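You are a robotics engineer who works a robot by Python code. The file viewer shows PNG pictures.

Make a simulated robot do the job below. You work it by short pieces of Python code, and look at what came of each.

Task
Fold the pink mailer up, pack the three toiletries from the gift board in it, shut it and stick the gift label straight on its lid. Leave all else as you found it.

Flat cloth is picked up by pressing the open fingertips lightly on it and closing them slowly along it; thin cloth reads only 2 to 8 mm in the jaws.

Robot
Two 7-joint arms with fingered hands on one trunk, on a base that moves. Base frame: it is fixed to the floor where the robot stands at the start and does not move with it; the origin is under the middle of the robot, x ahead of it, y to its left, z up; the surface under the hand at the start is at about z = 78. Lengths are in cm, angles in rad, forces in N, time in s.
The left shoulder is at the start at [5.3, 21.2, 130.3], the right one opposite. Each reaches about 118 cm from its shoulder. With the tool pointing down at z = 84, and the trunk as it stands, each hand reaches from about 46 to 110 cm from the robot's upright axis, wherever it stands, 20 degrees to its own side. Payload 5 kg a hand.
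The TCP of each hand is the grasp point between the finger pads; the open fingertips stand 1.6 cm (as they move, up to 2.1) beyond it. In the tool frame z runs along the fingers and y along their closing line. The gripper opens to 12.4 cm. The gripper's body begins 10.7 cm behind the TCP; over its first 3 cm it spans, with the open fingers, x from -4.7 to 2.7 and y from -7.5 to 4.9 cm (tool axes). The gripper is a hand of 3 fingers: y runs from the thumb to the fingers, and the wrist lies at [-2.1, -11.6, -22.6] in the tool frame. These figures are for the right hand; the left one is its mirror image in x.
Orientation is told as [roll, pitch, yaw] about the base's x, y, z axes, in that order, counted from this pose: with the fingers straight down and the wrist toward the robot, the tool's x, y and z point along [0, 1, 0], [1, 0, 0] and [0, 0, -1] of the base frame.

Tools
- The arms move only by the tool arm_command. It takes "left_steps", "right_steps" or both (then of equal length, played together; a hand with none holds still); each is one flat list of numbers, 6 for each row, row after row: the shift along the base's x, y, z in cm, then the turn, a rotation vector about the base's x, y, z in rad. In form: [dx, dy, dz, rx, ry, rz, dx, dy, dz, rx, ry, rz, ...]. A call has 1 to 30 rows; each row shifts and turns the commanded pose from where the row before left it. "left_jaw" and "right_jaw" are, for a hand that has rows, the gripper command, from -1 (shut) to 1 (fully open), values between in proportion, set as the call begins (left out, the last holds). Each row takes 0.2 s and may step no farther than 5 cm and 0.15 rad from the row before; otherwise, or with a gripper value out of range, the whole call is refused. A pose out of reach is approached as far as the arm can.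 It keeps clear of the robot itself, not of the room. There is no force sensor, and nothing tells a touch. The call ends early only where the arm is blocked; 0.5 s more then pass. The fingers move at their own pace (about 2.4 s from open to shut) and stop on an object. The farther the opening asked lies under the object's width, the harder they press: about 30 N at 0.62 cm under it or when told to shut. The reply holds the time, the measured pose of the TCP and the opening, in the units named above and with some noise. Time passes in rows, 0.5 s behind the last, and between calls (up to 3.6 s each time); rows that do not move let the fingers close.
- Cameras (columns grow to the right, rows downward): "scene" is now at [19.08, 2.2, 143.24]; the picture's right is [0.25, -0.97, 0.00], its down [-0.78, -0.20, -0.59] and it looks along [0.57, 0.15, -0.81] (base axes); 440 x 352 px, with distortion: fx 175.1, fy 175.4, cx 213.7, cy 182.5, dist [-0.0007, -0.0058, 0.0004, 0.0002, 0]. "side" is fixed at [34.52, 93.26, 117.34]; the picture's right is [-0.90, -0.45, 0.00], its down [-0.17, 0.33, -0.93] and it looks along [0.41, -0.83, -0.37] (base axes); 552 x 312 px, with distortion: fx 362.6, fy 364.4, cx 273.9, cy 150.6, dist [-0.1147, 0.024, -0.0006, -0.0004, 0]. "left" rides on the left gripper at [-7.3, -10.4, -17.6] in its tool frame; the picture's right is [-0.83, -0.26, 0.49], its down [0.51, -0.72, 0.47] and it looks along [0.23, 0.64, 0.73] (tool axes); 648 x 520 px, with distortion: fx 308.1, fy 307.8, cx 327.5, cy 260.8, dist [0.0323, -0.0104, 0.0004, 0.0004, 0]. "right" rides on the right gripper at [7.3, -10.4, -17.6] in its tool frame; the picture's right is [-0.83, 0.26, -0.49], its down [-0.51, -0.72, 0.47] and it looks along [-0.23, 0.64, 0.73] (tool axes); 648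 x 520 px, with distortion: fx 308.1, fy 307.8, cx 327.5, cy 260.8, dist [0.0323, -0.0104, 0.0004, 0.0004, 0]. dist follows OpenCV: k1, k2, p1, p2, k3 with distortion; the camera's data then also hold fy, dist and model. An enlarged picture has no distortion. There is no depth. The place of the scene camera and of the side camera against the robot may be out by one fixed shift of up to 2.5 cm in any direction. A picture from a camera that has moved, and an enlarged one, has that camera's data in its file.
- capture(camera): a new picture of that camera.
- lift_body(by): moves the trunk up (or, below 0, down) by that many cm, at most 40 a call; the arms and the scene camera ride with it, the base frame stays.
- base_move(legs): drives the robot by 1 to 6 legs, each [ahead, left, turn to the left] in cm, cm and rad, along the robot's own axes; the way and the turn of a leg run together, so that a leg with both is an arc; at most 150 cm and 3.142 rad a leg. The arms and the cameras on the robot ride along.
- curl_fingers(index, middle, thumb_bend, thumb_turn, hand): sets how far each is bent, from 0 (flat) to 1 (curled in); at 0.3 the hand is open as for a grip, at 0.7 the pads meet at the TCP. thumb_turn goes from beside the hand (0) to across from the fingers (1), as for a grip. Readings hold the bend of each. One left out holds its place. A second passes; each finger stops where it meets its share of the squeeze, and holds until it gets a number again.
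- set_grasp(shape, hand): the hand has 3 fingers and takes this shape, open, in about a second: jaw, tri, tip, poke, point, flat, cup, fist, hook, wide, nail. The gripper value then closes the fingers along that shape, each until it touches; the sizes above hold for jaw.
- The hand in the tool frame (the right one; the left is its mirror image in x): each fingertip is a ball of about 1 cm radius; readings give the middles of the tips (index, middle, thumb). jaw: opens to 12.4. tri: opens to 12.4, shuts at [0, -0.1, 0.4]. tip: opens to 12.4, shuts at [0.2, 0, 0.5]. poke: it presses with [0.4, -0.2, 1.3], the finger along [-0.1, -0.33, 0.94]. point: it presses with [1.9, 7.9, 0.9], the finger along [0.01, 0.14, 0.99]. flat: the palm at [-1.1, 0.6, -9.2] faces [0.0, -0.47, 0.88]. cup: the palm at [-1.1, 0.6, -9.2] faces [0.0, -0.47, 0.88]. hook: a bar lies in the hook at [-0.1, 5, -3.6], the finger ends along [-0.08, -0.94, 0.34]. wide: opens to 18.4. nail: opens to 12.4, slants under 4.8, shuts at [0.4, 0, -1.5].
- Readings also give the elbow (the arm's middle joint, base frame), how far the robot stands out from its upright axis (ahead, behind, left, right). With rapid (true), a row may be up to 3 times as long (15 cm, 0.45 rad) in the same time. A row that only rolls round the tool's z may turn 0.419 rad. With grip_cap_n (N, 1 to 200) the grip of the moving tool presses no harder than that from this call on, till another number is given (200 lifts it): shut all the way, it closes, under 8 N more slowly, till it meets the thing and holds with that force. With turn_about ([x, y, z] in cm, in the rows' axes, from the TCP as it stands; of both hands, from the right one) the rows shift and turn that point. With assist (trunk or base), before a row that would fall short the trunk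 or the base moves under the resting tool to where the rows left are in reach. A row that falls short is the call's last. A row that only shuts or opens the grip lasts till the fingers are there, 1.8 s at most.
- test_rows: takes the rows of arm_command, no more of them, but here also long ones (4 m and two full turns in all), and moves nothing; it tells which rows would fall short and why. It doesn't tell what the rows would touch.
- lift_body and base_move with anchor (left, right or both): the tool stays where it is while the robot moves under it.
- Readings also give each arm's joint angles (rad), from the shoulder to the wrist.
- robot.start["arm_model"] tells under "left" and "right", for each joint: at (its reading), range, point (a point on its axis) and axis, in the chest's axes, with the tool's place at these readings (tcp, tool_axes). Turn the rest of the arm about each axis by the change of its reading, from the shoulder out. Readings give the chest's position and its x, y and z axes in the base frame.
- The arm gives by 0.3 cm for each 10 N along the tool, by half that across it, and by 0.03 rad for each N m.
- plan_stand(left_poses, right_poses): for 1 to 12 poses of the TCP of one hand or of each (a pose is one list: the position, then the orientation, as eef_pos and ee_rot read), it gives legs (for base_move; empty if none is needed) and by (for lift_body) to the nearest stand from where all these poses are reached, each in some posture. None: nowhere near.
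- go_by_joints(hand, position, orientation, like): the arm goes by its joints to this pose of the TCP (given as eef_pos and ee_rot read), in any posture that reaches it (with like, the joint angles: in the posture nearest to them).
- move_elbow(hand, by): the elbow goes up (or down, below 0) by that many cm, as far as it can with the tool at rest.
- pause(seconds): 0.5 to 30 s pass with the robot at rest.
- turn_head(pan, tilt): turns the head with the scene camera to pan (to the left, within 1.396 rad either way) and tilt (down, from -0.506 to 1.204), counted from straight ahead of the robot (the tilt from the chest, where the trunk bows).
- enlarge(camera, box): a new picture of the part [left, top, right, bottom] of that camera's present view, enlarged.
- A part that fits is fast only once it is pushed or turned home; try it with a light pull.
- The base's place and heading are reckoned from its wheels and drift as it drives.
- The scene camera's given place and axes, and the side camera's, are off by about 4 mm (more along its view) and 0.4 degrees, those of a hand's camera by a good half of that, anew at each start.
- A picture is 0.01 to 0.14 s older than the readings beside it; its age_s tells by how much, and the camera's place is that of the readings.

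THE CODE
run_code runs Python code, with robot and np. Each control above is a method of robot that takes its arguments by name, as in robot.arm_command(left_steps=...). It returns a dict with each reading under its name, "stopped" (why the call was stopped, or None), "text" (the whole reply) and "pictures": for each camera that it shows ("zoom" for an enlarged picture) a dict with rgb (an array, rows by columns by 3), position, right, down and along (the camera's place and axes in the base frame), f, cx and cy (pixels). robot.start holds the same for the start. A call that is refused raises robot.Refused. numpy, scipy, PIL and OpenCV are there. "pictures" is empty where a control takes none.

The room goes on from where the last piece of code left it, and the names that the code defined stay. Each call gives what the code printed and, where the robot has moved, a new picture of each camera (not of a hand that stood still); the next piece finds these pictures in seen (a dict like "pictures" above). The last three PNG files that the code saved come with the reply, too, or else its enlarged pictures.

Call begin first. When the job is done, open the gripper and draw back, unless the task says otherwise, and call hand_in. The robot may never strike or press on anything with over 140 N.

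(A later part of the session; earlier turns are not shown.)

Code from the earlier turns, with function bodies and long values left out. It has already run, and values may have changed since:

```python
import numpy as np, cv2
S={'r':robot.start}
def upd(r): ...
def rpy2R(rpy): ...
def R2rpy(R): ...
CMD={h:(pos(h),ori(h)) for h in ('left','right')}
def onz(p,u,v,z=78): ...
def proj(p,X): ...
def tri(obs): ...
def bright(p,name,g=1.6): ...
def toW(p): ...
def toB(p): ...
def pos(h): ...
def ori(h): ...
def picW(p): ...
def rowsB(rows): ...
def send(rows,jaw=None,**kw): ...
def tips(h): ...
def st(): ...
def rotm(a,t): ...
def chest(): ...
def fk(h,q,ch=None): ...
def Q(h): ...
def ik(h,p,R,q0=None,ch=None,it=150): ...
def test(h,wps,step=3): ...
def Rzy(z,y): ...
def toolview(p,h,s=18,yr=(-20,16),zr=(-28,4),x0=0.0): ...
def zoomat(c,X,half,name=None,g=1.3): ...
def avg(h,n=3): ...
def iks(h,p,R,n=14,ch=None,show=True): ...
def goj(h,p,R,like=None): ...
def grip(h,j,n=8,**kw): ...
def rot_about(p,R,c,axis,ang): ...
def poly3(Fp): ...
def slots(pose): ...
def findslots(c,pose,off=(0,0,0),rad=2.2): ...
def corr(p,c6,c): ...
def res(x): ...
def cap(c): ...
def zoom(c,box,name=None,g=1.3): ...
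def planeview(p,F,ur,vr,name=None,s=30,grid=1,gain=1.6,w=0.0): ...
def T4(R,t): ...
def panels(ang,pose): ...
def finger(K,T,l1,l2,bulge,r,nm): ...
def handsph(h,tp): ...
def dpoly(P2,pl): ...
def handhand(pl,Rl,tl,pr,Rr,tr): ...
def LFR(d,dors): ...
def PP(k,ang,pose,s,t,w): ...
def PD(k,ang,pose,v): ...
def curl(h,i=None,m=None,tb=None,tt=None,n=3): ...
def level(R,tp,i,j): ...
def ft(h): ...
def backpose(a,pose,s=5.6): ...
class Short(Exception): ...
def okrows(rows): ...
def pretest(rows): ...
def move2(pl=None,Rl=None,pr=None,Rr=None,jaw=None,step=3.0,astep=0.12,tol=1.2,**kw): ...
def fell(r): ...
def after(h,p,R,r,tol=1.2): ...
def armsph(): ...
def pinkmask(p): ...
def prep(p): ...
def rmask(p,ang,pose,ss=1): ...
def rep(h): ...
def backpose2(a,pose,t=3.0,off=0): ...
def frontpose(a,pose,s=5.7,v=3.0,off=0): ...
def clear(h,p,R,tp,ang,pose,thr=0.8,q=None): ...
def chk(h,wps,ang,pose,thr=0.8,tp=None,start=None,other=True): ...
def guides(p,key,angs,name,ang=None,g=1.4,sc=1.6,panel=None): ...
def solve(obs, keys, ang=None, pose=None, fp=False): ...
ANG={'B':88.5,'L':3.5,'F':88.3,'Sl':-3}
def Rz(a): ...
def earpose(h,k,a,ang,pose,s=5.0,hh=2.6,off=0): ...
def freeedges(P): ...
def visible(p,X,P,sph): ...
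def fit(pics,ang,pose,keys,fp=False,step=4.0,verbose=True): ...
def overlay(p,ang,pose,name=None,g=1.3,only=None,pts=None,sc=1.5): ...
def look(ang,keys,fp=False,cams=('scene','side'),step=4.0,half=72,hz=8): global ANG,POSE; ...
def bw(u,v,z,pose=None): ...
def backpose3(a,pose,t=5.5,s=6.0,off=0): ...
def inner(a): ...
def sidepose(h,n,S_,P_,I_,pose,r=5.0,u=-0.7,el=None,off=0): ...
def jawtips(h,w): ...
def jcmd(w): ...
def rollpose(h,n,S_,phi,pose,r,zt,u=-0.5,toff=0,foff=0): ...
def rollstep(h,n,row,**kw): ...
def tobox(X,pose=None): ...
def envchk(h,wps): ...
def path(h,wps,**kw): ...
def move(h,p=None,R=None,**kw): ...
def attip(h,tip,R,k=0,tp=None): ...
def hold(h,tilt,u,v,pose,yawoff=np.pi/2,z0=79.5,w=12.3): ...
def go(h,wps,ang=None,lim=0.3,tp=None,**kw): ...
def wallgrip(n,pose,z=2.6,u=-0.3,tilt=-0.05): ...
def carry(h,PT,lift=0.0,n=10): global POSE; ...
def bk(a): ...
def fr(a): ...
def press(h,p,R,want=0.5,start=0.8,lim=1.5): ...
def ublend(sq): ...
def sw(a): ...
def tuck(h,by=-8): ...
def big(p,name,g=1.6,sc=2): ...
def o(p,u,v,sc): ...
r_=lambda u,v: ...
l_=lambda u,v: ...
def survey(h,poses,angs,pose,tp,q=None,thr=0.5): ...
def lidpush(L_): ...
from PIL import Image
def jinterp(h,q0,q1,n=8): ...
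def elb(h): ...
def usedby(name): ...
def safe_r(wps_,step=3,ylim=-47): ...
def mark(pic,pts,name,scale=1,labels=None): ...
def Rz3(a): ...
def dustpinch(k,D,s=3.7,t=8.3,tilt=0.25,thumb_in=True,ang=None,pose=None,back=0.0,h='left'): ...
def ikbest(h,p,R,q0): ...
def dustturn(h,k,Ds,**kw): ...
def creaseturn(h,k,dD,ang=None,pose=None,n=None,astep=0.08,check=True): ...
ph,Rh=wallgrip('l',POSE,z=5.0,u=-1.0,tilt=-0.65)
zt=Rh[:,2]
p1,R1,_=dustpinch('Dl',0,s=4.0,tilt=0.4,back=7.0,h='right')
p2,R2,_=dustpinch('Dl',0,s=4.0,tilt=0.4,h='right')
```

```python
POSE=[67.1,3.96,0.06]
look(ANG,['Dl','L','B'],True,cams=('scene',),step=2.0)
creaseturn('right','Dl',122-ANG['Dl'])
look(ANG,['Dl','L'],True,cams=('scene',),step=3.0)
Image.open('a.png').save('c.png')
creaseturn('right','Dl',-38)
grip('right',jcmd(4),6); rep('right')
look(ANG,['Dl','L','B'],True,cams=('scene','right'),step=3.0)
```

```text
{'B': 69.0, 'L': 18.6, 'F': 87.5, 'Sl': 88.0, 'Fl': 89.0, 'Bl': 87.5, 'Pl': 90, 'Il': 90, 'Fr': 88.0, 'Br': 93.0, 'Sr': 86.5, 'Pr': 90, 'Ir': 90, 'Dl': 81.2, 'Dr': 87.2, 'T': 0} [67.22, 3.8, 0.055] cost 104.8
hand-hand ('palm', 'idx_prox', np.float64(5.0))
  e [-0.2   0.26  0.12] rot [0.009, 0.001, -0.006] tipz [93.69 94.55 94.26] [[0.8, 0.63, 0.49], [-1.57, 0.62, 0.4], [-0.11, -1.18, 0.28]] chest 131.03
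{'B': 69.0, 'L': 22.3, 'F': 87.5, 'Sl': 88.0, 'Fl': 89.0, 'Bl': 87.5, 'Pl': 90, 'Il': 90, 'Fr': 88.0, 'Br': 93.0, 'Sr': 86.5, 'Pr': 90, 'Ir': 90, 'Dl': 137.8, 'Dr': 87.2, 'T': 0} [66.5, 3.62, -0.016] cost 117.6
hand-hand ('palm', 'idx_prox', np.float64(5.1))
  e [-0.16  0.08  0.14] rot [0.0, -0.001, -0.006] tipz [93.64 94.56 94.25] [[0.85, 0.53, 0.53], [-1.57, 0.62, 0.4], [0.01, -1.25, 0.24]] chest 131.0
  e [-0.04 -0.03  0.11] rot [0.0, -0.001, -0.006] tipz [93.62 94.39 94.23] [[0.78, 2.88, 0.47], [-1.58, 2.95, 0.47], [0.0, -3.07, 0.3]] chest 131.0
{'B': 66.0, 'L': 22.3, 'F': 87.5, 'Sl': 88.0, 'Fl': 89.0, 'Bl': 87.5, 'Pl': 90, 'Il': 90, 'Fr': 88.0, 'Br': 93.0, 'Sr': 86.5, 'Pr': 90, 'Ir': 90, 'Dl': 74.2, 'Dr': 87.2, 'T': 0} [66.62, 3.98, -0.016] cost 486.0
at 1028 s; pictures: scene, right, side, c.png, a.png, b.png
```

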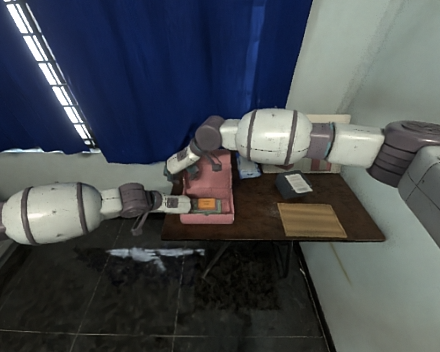

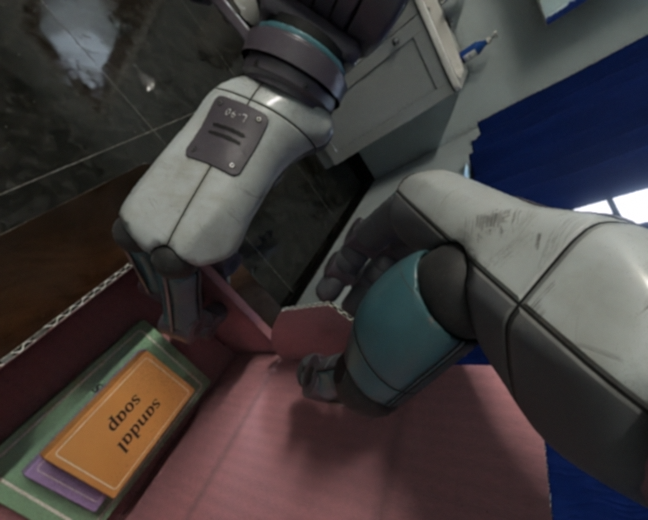

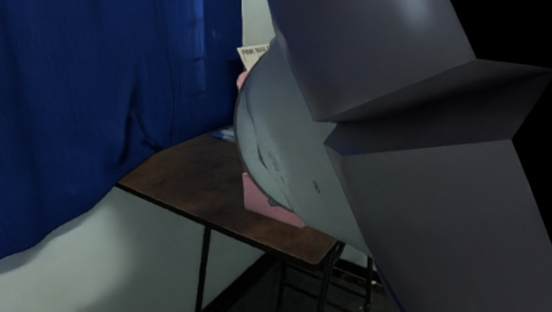

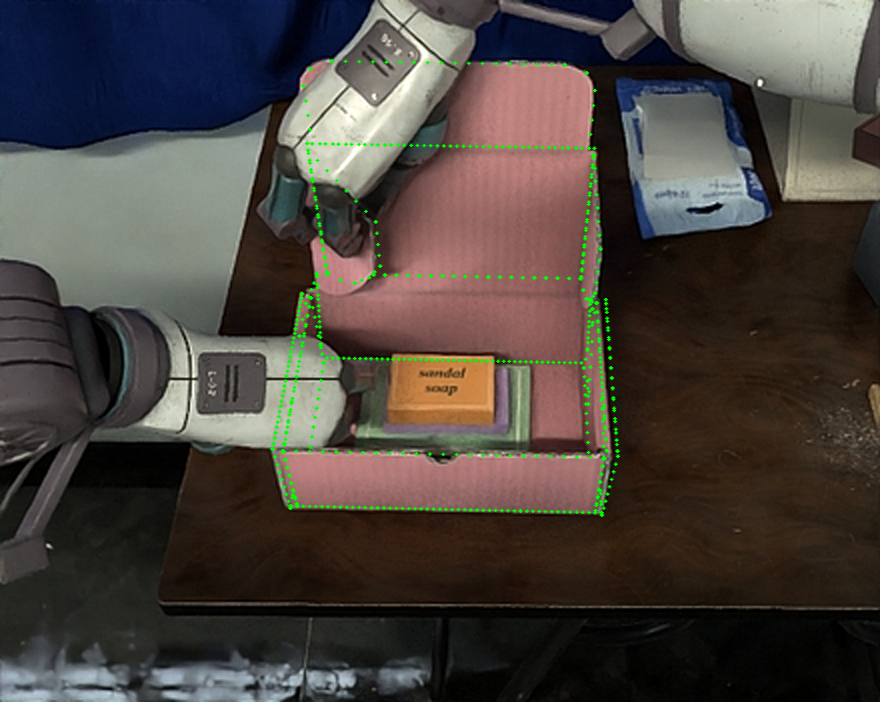

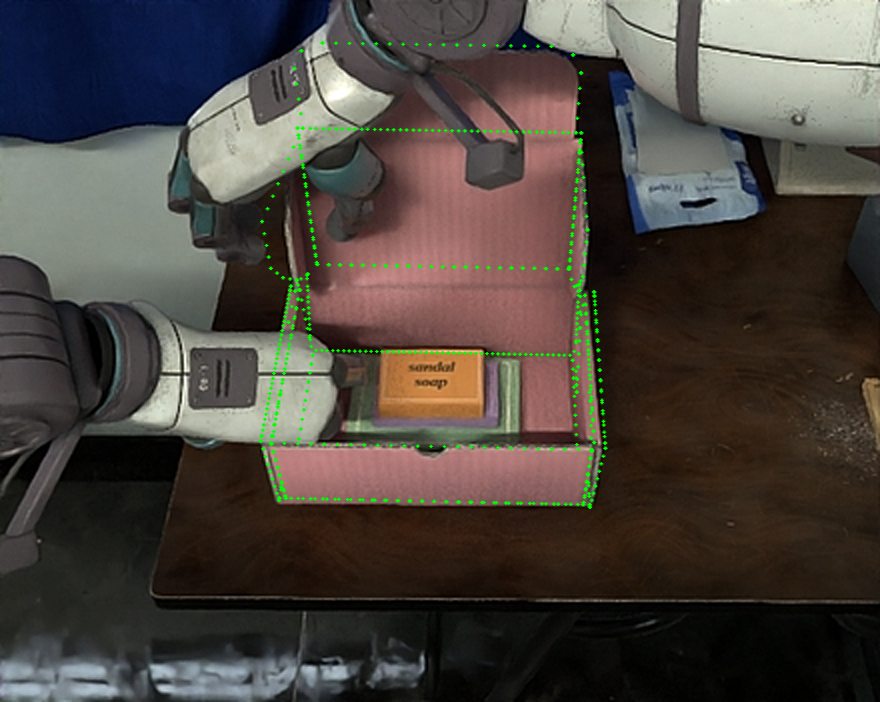

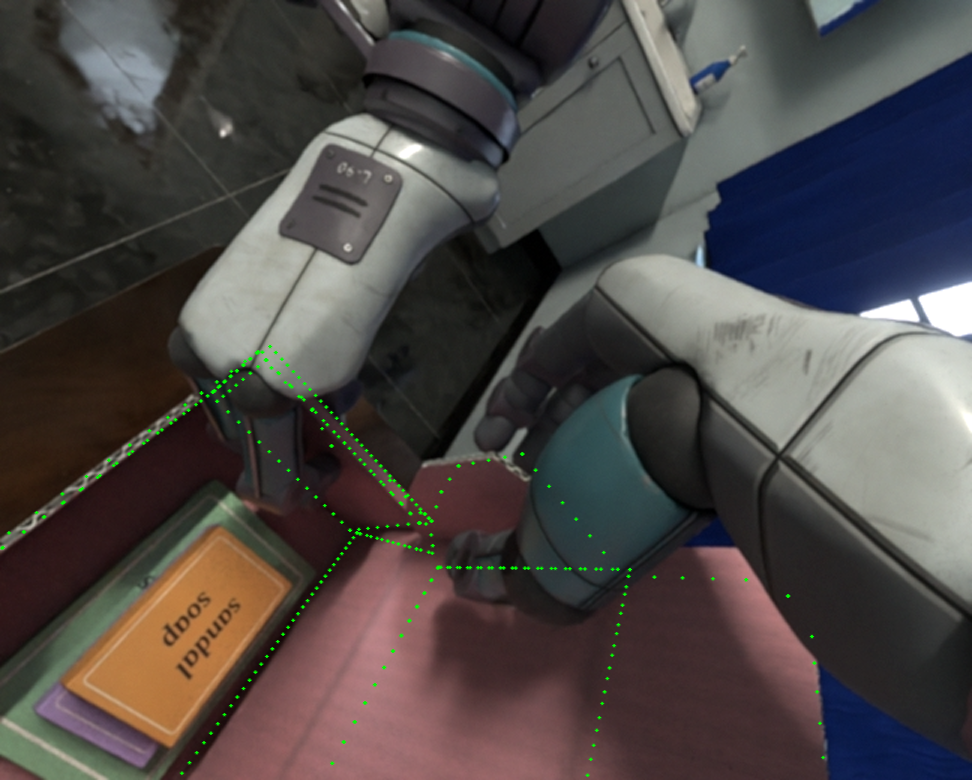

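```python
ANG.update({'B':85,'L':2,'Dl':88}); POSE=[66.5,3.9,-0.016]
p_,R_=CMD['right'][0].copy(),CMD['right'][1].copy()
go('right',[(p_-R_[:,2]*6.5,R_)],step=1.5,tp=jawtips('right',4),lim=-0.2)
go('right',[(np.array([62,-2,104.]),rpy2R([-0.4,0,1.5])),(np.array([57,-12,98.]),rpy2R([-0.6,0,1.4]))],step=3,tp=jawtips('right',4))
grip('left',jcmd(4),6)
p_,R_=CMD['left'][0].copy(),CMD['left'][1].copy()
go('left',[(p_-R_[:,2]*7,R_),(p_-R_[:,2]*12+np.array([-3,4,1.]),R_)],step=1.8,tp=jawtips('left',4),lim=-0.2)
tuck('left',-12)
look(ANG,['Dl','Dr','L','B'],True,cams=('scene','side','right'),step=2.0)
st()
```

```text
seg 1 [('elbow/wall', -1.0)]
NOT RUN, clearance -1.0
Traceback (most recent call last):
  File "code156", line 4, in <module>
    go('right',[(np.array([62,-2,104.]),rpy2R([-0.4,0,1.5])),(np.array([57,-12,98.]),rpy2R([-0.6,0,1.4]))],step=3,tp=jawtips('right',4))
    ~~^^^^^^^^^^^^^^^^^^^^^^^^^^^^^^^^^^^^^^^^^^^^^^^^^^^^^^^^^^^^^^^^^^^^^^^^^^^^^^^^^^^^^^^^^^^^^^^^^^^^^^^^^^^^^^^^^^^^^^^^^^^^^^^^^^
  File "code71", line 5, in go
    if m<lim: print('NOT RUN, clearance',m); raise Short()
                                             ^^^^^^^^^^^^^
Short
at 1030 s; pictures: scene, right, side
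```

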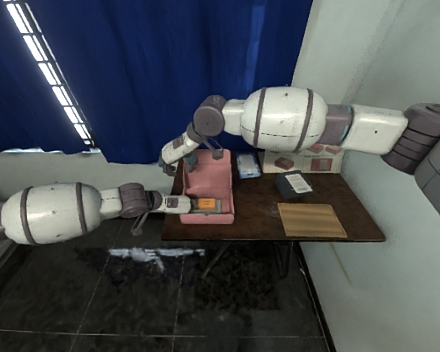

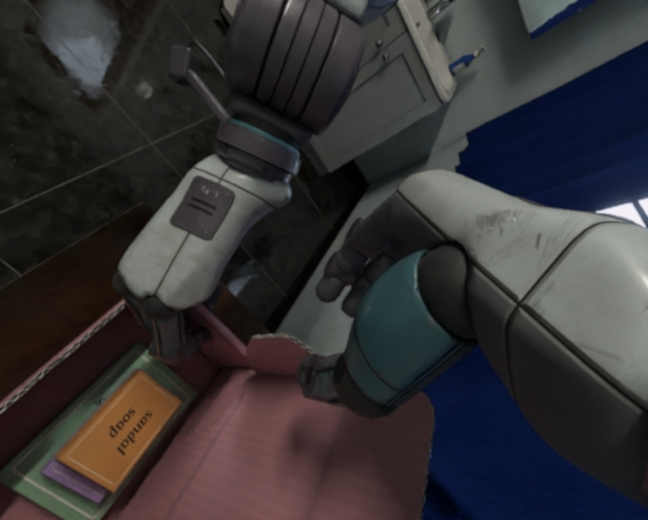

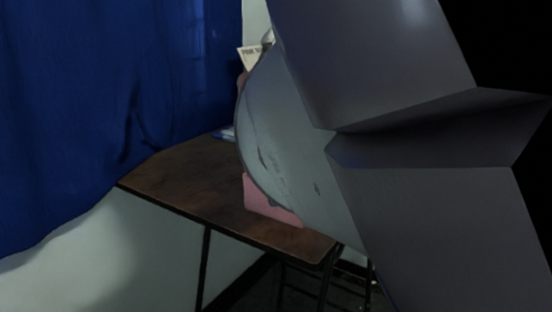

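```python
go('right',[(np.array([63,8,104.]),rpy2R([-0.4,0,1.5]))],step=3,tp=jawtips('right',4))
tuck('right',-20); tuck('right',-10)
safe_r([([60,-2,103.],rpy2R([-0.5,0,1.45])),([56,-12,98.],rpy2R([-0.6,0,1.4]))])
grip('left',jcmd(4),6)
p_,R_=CMD['left'][0].copy(),CMD['left'][1].copy()
go('left',[(p_-R_[:,2]*7,R_),(p_-R_[:,2]*12+np.array([-3,4,1.]),R_)],step=1.8,tp=jawtips('left',4),lim=-0.2)
tuck('left',-20)
look(ANG,['Dl','Dr','L','B'],True,cams=('scene','side','left'),step=2.0)
st()
```

```text
err right [-0.41  0.22  0.16]
elbow [ 42.12 -41.07 107.51] [ 1.34  0.5  -0.99  2.07  0.98 -1.32 -0.31]
elbow [ 38.41 -33.15  97.84] [ 1.1   0.3  -0.69  2.07  0.85 -1.56 -0.51]
[ 59.8  -2.  103.2] elb [ 31.8 -42.4  96.6] [ 0.96  0.51 -0.59  2.27  0.84 -1.5  -0.55]
err right [-0.4   0.28  0.26]
[ 55.6 -11.7  98.3] elb [ 19.5 -52.2  96.7] [ 0.68  0.74 -0.45  2.41  0.79 -1.29 -0.62]
elbow [ 12.91  60.93 104.91] [ 0.56  1.02 -0.45  2.34  1.   -0.91 -0.87]
{'B': 83.0, 'L': 3.5, 'F': 87.5, 'Sl': 88.0, 'Fl': 89.0, 'Bl': 87.5, 'Pl': 90, 'Il': 90, 'Fr': 88.0, 'Br': 93.0, 'Sr': 86.5, 'Pr': 90, 'Ir': 90, 'Dl': 95.0, 'Dr': 87.2, 'T': 0} [66.74, 4.14, 0.024] cost 240.2
left [55.11 18.15 93.67] [ 0.65 -0.01 -1.53] w 4.12 jaw bend [0.57, 0.57, 0.56, 1.0] elb [ 12.91  60.93 104.91] q [ 0.56  1.02 -0.45  2.34  1.   -0.91 -0.87] 
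   tips [[54.86, 15.21, 92.82], [56.76, 15.21, 94.22], [55.17, 21.25, 93.36]]
right [ 55.63 -11.86  98.31] [-0.6   0.    1.39] w 4.18 jaw bend [0.58, 0.57, 0.56, 1.0] elb [ 19.62 -52.35  96.74] q [ 0.68  0.74 -0.45  2.41  0.79 -1.29 -0.62] 
   tips [[55.78, -8.96, 97.47], [57.71, -9.23, 98.81], [55.25, -14.91, 98.07]]
t 1045.4 base [-5.45, 32.6, -0.112] chest [  3.19  -0.03 130.93]
at 1045 s; pictures: scene, right, left, side, a.png, b.png, c.png
```

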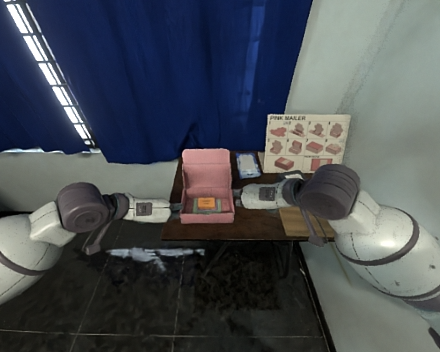

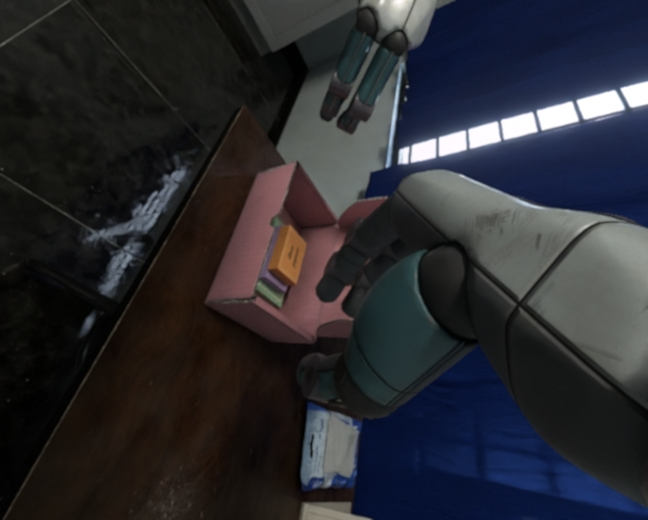

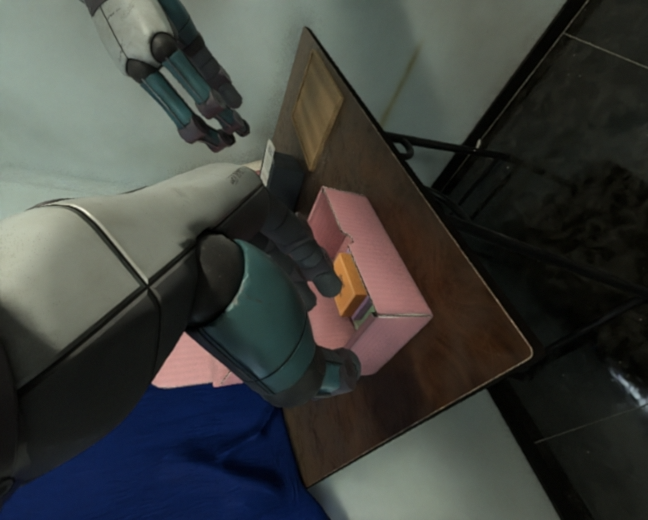

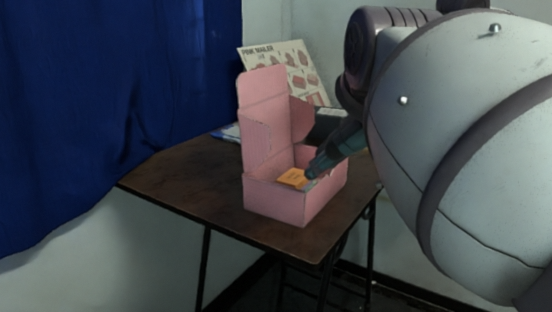

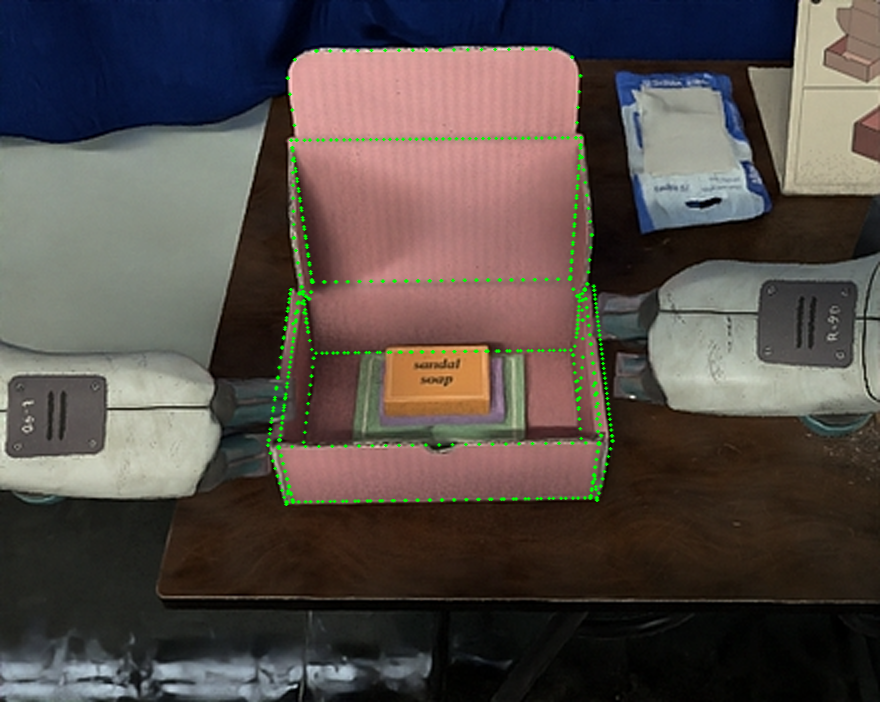

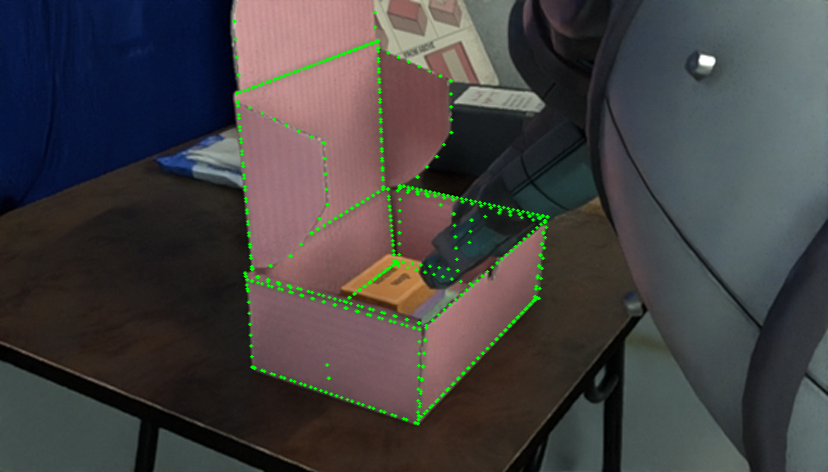

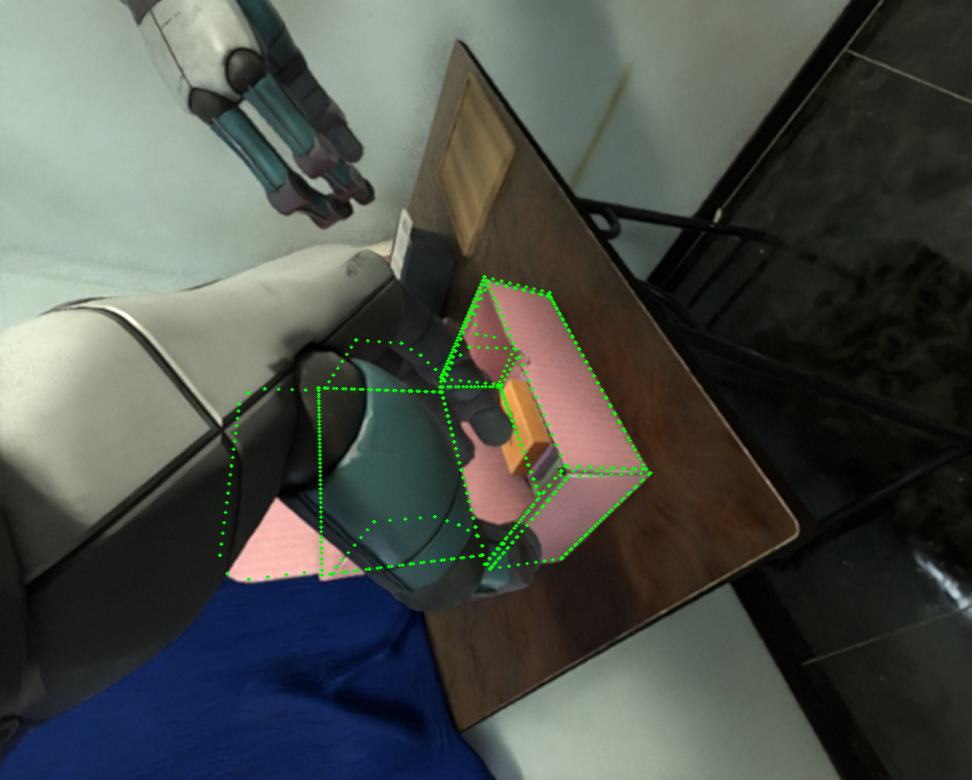

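```python
st(); print(POSE,ANG)
def tuckpinch(Tt,s=4.8,v=0.0,lead=0.0,ang=None,pose=None,back=0.0,h='left'):
    a=dict(ang or ANG); a['T']=Tt; pose=pose or POSE
    a2=dict(a); a2['T']=Tt+lead
    F=panels(a2,pose)['T'][0]
    z=-F[:3,0]; y=-F[:3,2]
    R=np.column_stack([np.cross(y,z),y,z])
    c=PP('T',a,pose,s,v,0)
    return c-(0.45+back)*z,R,a
phr,Rhr=wallgrip('r',POSE,z=5.0,u=-1.0,tilt=-0.65)
for v_ in (0,3):
  q_=np.array([1.5,0.5,-1.3,1.6,0.8,-1.6,0.8])
  for T_,bk_ in ((0,5),(0,0),(30,0),(60,0),(80,0),(100,0)):
    p_,R_,a_=tuckpinch(T_,v=v_,lead=8,back=bk_)
    q_,e_=ik('left',p_,R_,q_)
    c_=clear('left',p_,R_,jawtips('left',0.3),a_,POSE,thr=0.8,q=q_)
    c_='; '.join(s for s in (c_ or '').split(';') if '/T ' not in s)
    f_=fk('left',q_)[2]
    print(v_,T_,np.round(p_,1),np.round(R2rpy(R_),2),'e',round(e_,2),np.round(q_,2),'elb',np.round(f_[3],0),'wr',np.round(f_[5],0),c_,handhand(p_,R_,jawtips('left',0.3),phr,Rhr,jawtips('right',0.5)))
```

```text
left [55.11 18.15 93.67] [ 0.65 -0.01 -1.53] w 4.12 jaw bend [0.57, 0.57, 0.56, 1.0] elb [ 12.91  60.93 104.91] q [ 0.56  1.02 -0.45  2.34  1.   -0.91 -0.87] 
   tips [[54.86, 15.21, 92.82], [56.76, 15.21, 94.22], [55.17, 21.25, 93.36]]
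right [ 55.63 -11.86  98.31] [-0.6   0.    1.39] w 4.18 jaw bend [0.58, 0.57, 0.56, 1.0] elb [ 19.62 -52.35  96.74] q [ 0.68  0.74 -0.45  2.41  0.79 -1.29 -0.62] 
   tips [[55.78, -8.96, 97.47], [57.71, -9.23, 98.81], [55.25, -14.91, 98.07]]
t 1045.4 base [-5.45, 32.6, -0.112] chest [  3.19  -0.03 130.93]
[66.74, 4.14, 0.024] {'B': 83.0, 'L': 3.5, 'F': 87.5, 'Sl': 88.0, 'Fl': 89.0, 'Bl': 87.5, 'Pl': 90, 'Il': 90, 'Fr': 88.0, 'Br': 93.0, 'Sr': 86.5, 'Pr': 90, 'Ir': 90, 'Dl': 95.0, 'Dr': 87.25, 'T': 0}
0 0 [ 74.9   4.3 108.5] [ 0.   -0.08  0.02] e 0.0 [ 1.58  0.58 -1.13  1.93  0.68 -1.61  1.14] elb [ 45.  45. 117.] wr [ 62.   6. 130.]  ('thb_tip', 'palm', np.float64(18.9))
0 0 [ 75.3   4.3 103.5] [ 0.   -0.08  0.02] e 0.0 [ 1.52  0.59 -1.17  1.91  0.62 -1.55  1.15] elb [ 44.  45. 115.] wr [ 62.   6. 125.]  ('thb_tip', 'palm', np.float64(16.1))
0 30 [ 72.6   4.3 102.9] [-0.   -0.6   0.02] e 0.0 [ 1.38  0.67 -1.32  2.15 -0.07 -1.46  1.39] elb [ 39.  48. 110.] wr [ 50.   6. 115.]  ('cam', 'wrist', np.float64(9.8))
0 60 [ 70.6   4.2 101.1] [ 0.   -1.13  0.02] e 0.0 [ 1.22  0.68 -1.49  2.09 -0.87 -1.44  1.65] elb [ 35.  49. 105.] wr [ 45.   6. 100.]  ('cam', 'palm', np.float64(6.1))
0 80 [69.9  4.2 99.4] [ 0.   -1.47  0.02] e 0.0 [ 1.16  0.63 -1.57  1.89 -1.33 -1.51  1.86] elb [ 34.  47. 102.] wr [46.  6. 90.]  ('cam', 'palm', np.float64(3.5))
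0 100 [69.8  4.2 97.6] [-3.14 -1.32 -3.12] e 0.0 [ 1.14  0.54 -1.61  1.6  -1.68 -1.68  2.05] elb [35. 43. 99.] wr [51.  6. 81.] wrist/table -2.1;  forearm/table 0.4;  ('thb_prox', 'mid_prox', np.float64(2.5))
3 0 [ 74.8   7.3 108.5] [ 0.   -0.08  0.02] e 0.0 [ 1.57  0.64 -1.12  1.95  0.7  -1.59  1.11] elb [ 43.  47. 117.] wr [ 61.   9. 130.]  ('thb_tip', 'palm', np.float64(20.2))
3 0 [ 75.2   7.3 103.5] [ 0.   -0.08  0.02] e 0.0 [ 1.51  0.65 -1.15  1.93  0.64 -1.52  1.13] elb [ 42.  47. 115.] wr [ 62.   9. 125.]  ('thb_tip', 'mid_prox', np.float64(17.4))
3 30 [ 72.6   7.3 102.9] [-0.   -0.6   0.02] e 0.0 [ 1.35  0.74 -1.28  2.17 -0.06 -1.42  1.37] elb [ 37.  51. 110.] wr [ 50.   9. 115.]  ('cam', 'wrist', np.float64(12.4))
3 60 [ 70.6   7.2 101.1] [ 0.   -1.13  0.02] e 0.01 [ 1.17  0.74 -1.43  2.11 -0.89 -1.38  1.66] elb [ 32.  51. 105.] wr [ 45.   9. 100.]  ('cam', 'palm', np.float64(7.7))
3 80 [69.8  7.2 99.4] [ 0.   -1.47  0.02] e 0.0 [ 1.1   0.69 -1.5   1.91 -1.36 -1.45  1.89] elb [ 31.  49. 101.] wr [46.  9. 90.]  ('cam', 'palm', np.float64(4.4))
3 100 [69.8  7.2 97.6] [-3.14 -1.32 -3.12] e 0.0 [ 1.08  0.59 -1.53  1.62 -1.72 -1.64  2.09] elb [32. 45. 99.] wr [51.  9. 81.] wrist/table -2.1;  forearm/table 0.6;  ('cam', 'idx_prox', np.float64(4.6))
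at 1045 s; pictures: none, as the robot has not moved
```

```python
def endgrip(pose,v=-8.4,z=82.4,tilt=0.62,u=0.2,back=0.0):
    th=pose[2]; uu=np.array([np.cos(th),np.sin(th),0]); vv=np.array([-np.sin(th),np.cos(th),0])
    zt=vv*np.cos(tilt)-np.array([0,0,1.])*np.sin(tilt); y=uu
    R=np.column_stack([np.cross(y,zt),y,zt])
    c=np.array([pose[0],pose[1],z])+uu*u+vv*v
    return c-zt*back,R
pe,Re=endgrip(POSE)
tpo=np.array([[0.85,9.2,-1.0],[-1.6,9.2,-0.8],[0,-9.3,-1.1]]); tpc=np.array([[0.85,7.9,0],[-1.6,7.9,0],[0,-7.9,-0.2]])
q_,e_=ik('right',pe,Re,Q('right')); print(np.round(pe,1),np.round(R2rpy(Re),2),np.round(q_,2),e_,np.round(fk('right',q_)[2][[3,5]],0))
print(clear('right',pe,Re,tpo,ANG,POSE,thr=1.2,q=q_))
pa,_=endgrip(POSE,back=8)
safe_r([([60,-12,95.],rpy2R([-0.2,0,0.9]))])
upd(robot.set_grasp(shape='wide',hand='right'))
grip('right',0.8,4); rep('right'); print(S['r']['right_gripper_width'])
go('right',[(pa+np.array([0,-1,5.]),Re),(pa,Re)],step=2.5,tp=tpo)
st()
```

```text
[67.1 -4.3 82.4] [0.95 0.   0.02] [ 0.46  0.17 -0.08  1.81  0.92 -1.06  0.36] 0.004360722400403956 [[ 13. -29.  84.]
 [ 56. -24.  94.]]
thb_dist/Sr 0.0; idx_dist/B 0.1; idx_dist/Br 0.1; thb_dist/Fr 0.4; thb_dist/F 0.4; thb_dist/Pr 0.4; idx_dist/L 0.5; idx_dist/Sr 0.6; idx_dist/Dr 0.6; idx_prox/Sr 0.8; thb_dist/Ir 0.8; idx_prox/B 0.9; idx_dist/Pr 1.0; idx_tip/B 1.0; idx_prox/Br 1.1; idx_prox/Pr 1.1; mid_dist/Br 1.1; mid_dist/B 1.1; idx_dist/Ir 1.1; thb_tip/F 1.2;
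elbow [ 17.27 -44.96  90.61] [ 0.58  0.55 -0.29  2.41  0.76 -1.45 -0.79]
[ 59.8 -11.8  95.1] elb [ 22.5 -37.   88.4] [ 0.68  0.36 -0.26  2.22  0.62 -1.69 -0.33]
  e [-0.24  0.21  0.15] rot [-0.001, -0.002, -0.008] tipz [95.9  96.32 96.22] [[0.78, 9.11, -0.93], [-1.51, 9.29, -0.89], [-0.03, -9.4, -1.09]] chest 131.04
16.67
 seg 0 [('idx_tip/Dr', -0.6), ('mid_tip/Dr', -0.2), ('idx_dist/Dr', 0.2), ('mid_dist/Dr', 0.7)]
NOT RUN, clearance -0.6
Traceback (most recent call last):
  File "code159", line 15, in <module>
    go('right',[(pa+np.array([0,-1,5.]),Re),(pa,Re)],step=2.5,tp=tpo)
    ~~^^^^^^^^^^^^^^^^^^^^^^^^^^^^^^^^^^^^^^^^^^^^^^^^^^^^^^^^^^^^^^^
  File "code71", line 5, in go
    if m<lim: print('NOT RUN, clearance',m); raise Short()
                                             ^^^^^^^^^^^^^
Short
at 1051 s; pictures: scene, right, side
```

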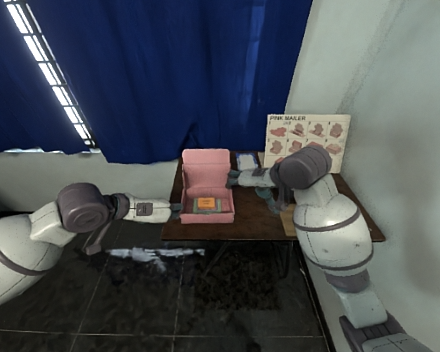

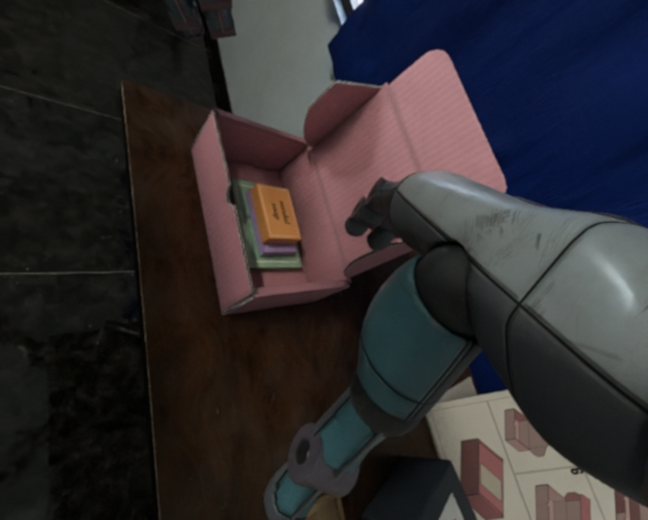

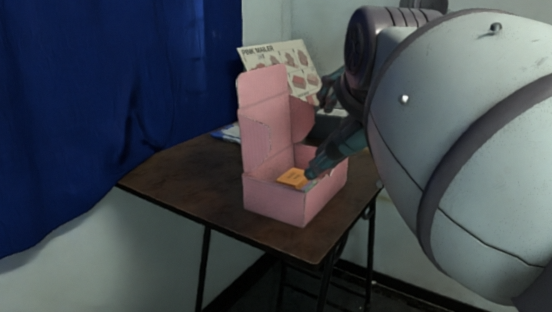

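```python
pe,Re=endgrip(POSE,v=-9.0,z=82.6,tilt=0.52,u=0.25)
pa,_=endgrip(POSE,v=-9.0,z=82.6,tilt=0.52,u=0.25,back=7)
q_,e_=ik('right',pe,Re,Q('right')); print(np.round(q_,2),e_,np.round(fk('right',q_)[2][[3,5]],0))
go('right',[(np.array([60,-17,95.]),rpy2R([0.2,0,0.6])),(pa+np.array([0,-3,6.]),Re),(pa,Re)],step=2.5,tp=tpo)
rep('right')
look(ANG,['L','B','F'],True,cams=('scene','side'),step=2.0)
```

```text
[ 0.47 -0.11  0.2   1.77  0.9  -1.28  0.13] 0.0023854605404295217 [[ 14. -17.  83.]
 [ 56. -26.  92.]]
err right [-0.11  0.08  0.49]
  e [-0.11  0.08  0.49] rot [0.001, 0.009, -0.0] tipz [87.76 85.62 87.17] [[0.86, 9.19, -1.07], [-1.51, 9.29, -0.89], [-0.03, -9.4, -1.09]] chest 131.07
{'B': 81.0, 'L': 6.2, 'F': 89.0, 'Sl': 88.0, 'Fl': 89.0, 'Bl': 87.5, 'Pl': 90, 'Il': 90, 'Fr': 88.0, 'Br': 93.0, 'Sr': 86.5, 'Pr': 90, 'Ir': 90, 'Dl': 95.0, 'Dr': 87.2, 'T': 0} [66.66, 4.14, 0.024] cost 192.1
at 1055 s; pictures: scene, right, side, a.png, b.png
```

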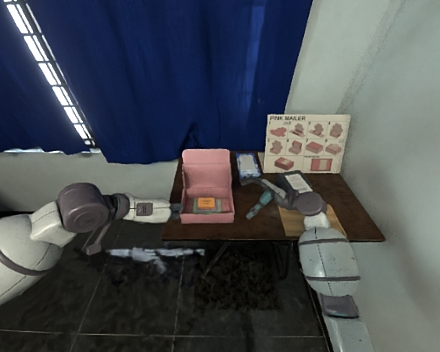

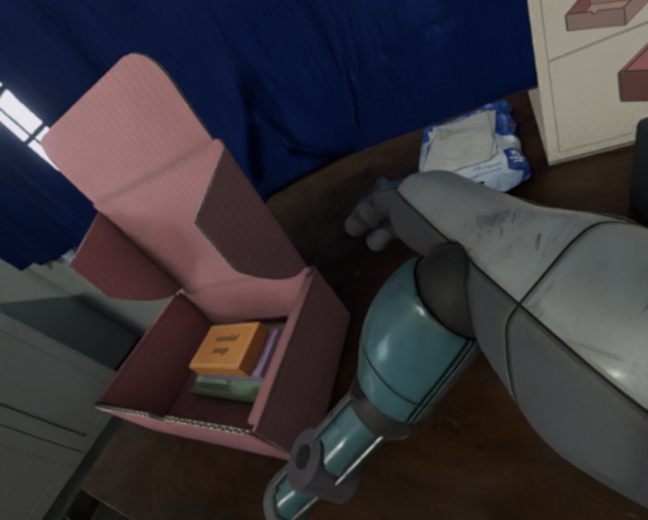

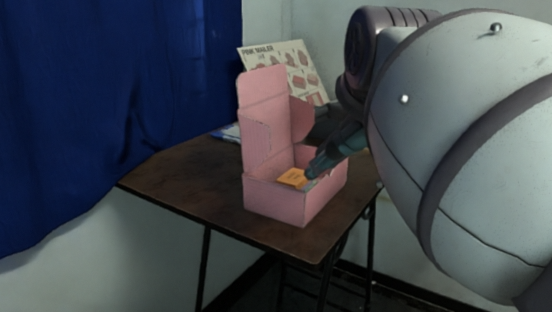

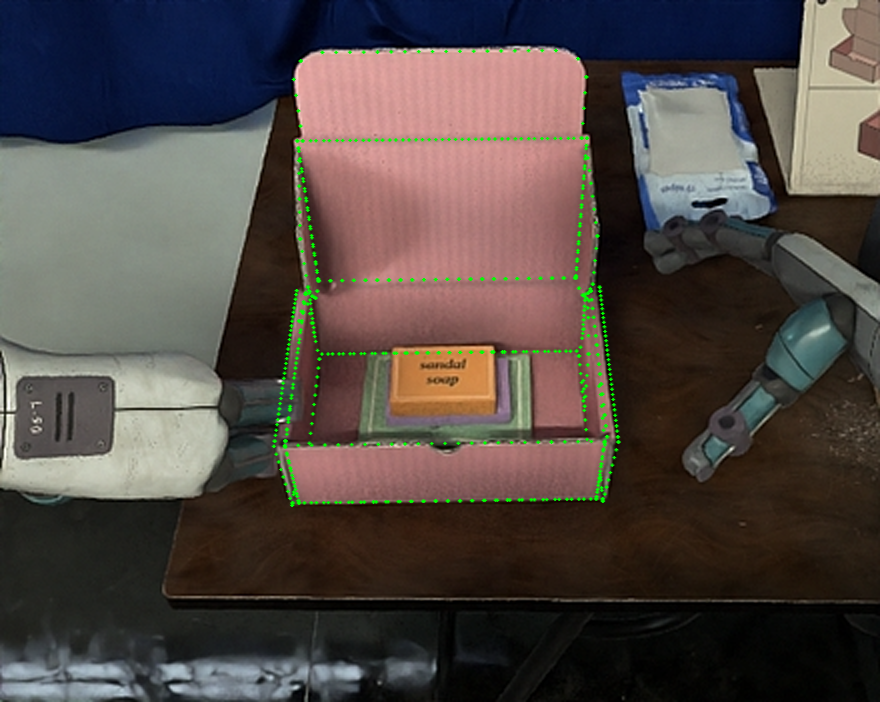

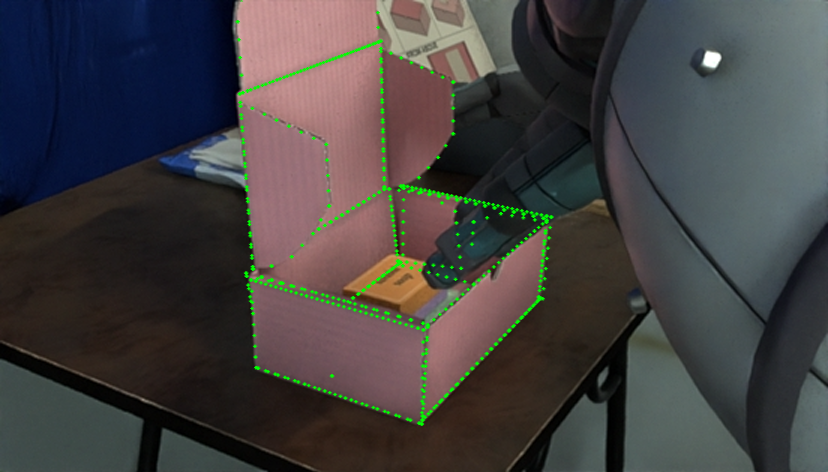

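```python
Zc=zoomat('side',PP('Dl',ANG,POSE,0.5,0,0),16,'c.png')
move('right',pe,Re,step=1.2); rep('right')
grip('right',-1,10,grip_cap_n=6); rep('right'); print(S['r']['right_gripper_width'])
grip('right',-1,3,grip_cap_n=9); rep('right'); print(S['r']['right_gripper_width'])
print(np.round([tobox(t_) for t_ in tips('right')],2))
ANG['B']=89; ANG['L']=2
look(ANG,['L','B','F'],True,cams=('scene','side'),step=2.0)
```

```text
e [-0.1   0.18  0.23] rot [0.001, 0.009, -0.0] tipz [84.02 81.88 83.43] [[0.86, 9.19, -1.07], [-1.51, 9.29, -0.89], [-0.03, -9.4, -1.09]] chest 131.02
  e [-0.24  0.2   0.18] rot [0.002, 0.006, -0.002] tipz [83.45 81.24 83.09] [[0.77, 7.81, -0.09], [-1.5, 7.28, 0.39], [-0.01, -8.18, -0.55]] chest 131.02
14.06
  e [-0.27  0.18  0.18] rot [0.0, 0.007, -0.0] tipz [83.39 81.23 82.98] [[0.76, 7.57, -0.01], [-1.5, 7.28, 0.39], [-0.02, -7.87, -0.33]] chest 131.02
13.87
[[ 7.63 -8.44  5.24]
 [ 7.33 -9.22  3.08]
 [-7.81 -9.11  4.83]]
{'B': 87.0, 'L': 3.5, 'F': 92.0, 'Sl': 88.0, 'Fl': 89.0, 'Bl': 87.5, 'Pl': 90, 'Il': 90, 'Fr': 88.0, 'Br': 93.0, 'Sr': 86.5, 'Pr': 90, 'Ir': 90, 'Dl': 95.0, 'Dr': 87.2, 'T': 0} [66.34, 4.7, -0.001] cost 171.1
at 1060 s; pictures: scene, right, side, c.png, a.png, b.png
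```

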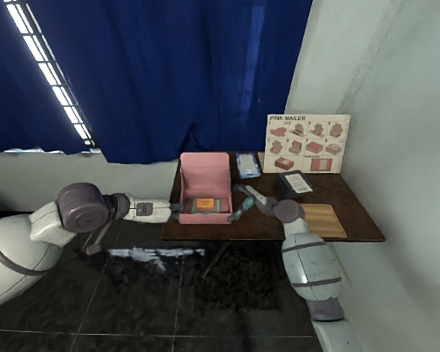

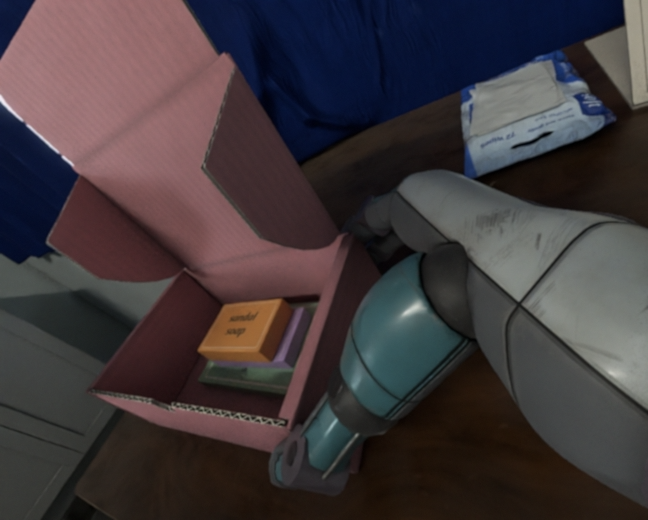

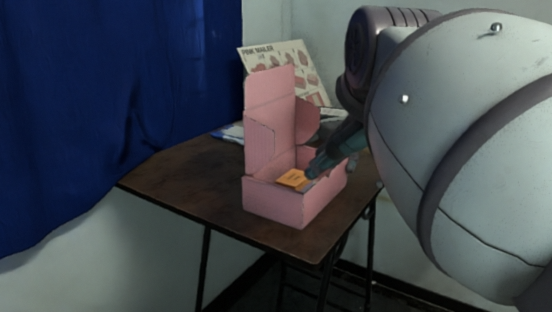

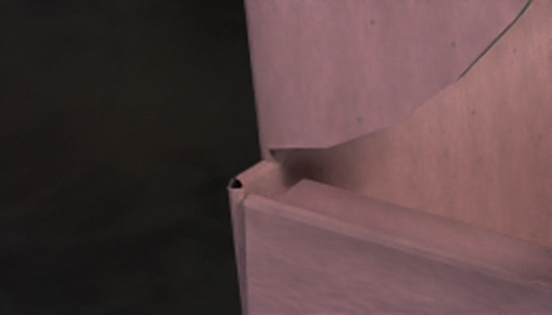

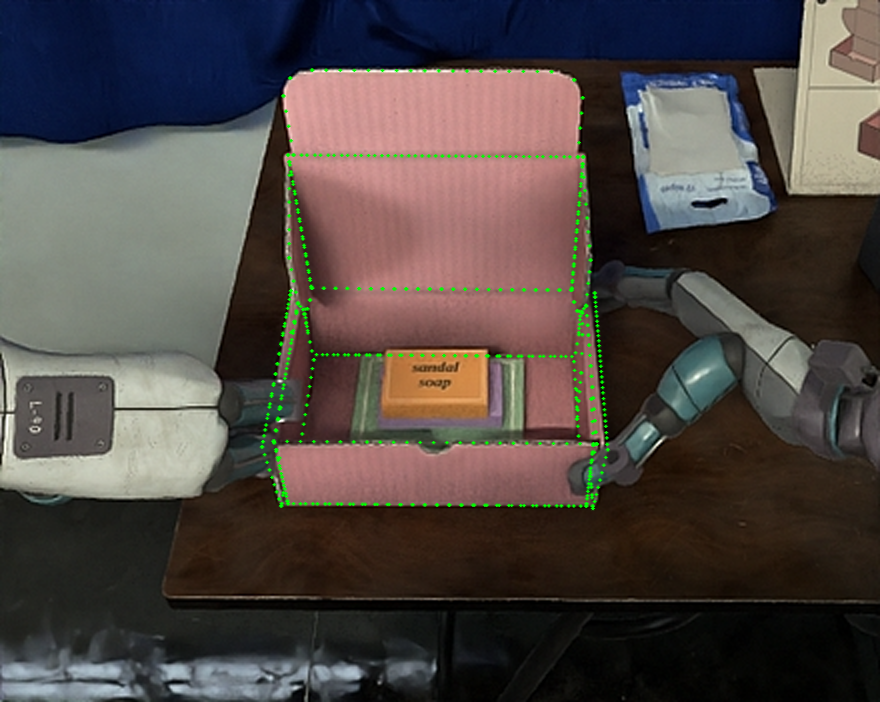

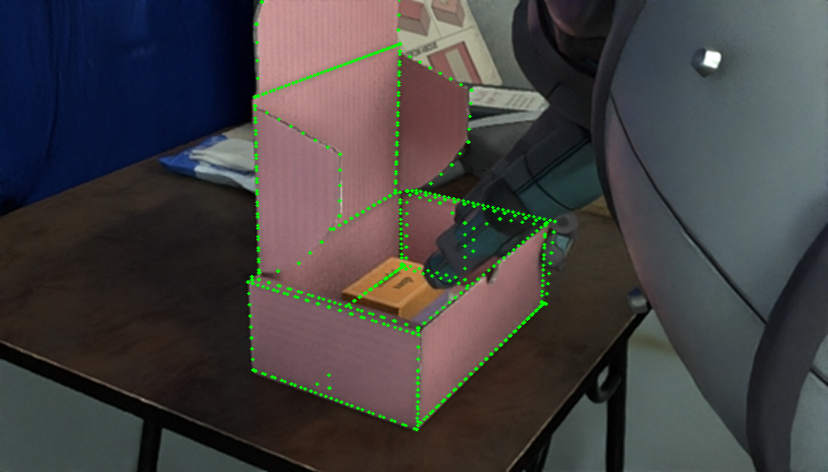

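```python
p1,R1,_=tuckpinch(0,v=2,lead=6,back=5.5)
go('left',[(np.array([58,15,103.]),rpy2R([0.3,-0.2,-0.8])),(np.array([63,9,109.]),rpy2R([0,-0.25,-0.1])),(p1,R1)],step=3,tp=jawtips('left',4))
rep('left'); st()
look(ANG,['L','T'],False,cams=('scene','side','left'),step=2.0)
```

```text
e [-0.17  0.02  0.01] rot [-0.005, 0.0, 0.0] tipz [108.9  108.86 108.35] [[-0.8, 2.93, 0.48], [1.56, 3.0, 0.51], [-0.04, -3.09, 0.34]] chest 131.04
left [ 72.34   6.72 109.04] [-0.   -0.11 -0.  ] w 4.12 jaw bend [0.57, 0.57, 0.56, 1.0] elb [38.51 31.59 97.53] q [ 1.09  0.25 -0.48  2.03  0.22 -1.87  0.57] 
   tips [[75.31, 5.92, 108.9], [75.38, 8.27, 108.86], [69.31, 6.68, 108.35]]
right [66.94 -4.64 82.8 ] [1.05 0.01 0.02] w 13.63 wide bend [0.28, 0.3, 0.1, 0.97] elb [ 12.74 -31.2   83.79] q [ 0.45  0.22 -0.1   1.77  1.06 -0.99  0.36] 
   tips [[74.76, -4.03, 83.46], [74.1, -4.82, 81.22], [59.0, -5.02, 83.11]]
t 1064.4 base [-5.45, 32.61, -0.112] chest [  3.12   0.12 131.04]
{'B': 87.0, 'L': 3.0, 'F': 92.0, 'Sl': 88.0, 'Fl': 89.0, 'Bl': 87.5, 'Pl': 90, 'Il': 90, 'Fr': 88.0, 'Br': 93.0, 'Sr': 86.5, 'Pr': 90, 'Ir': 90, 'Dl': 95.0, 'Dr': 87.2, 'T': 0.8} [66.34, 4.7, -0.001] cost 444.9
at 1064 s; pictures: scene, left, side, a.png, b.png, c.png
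```

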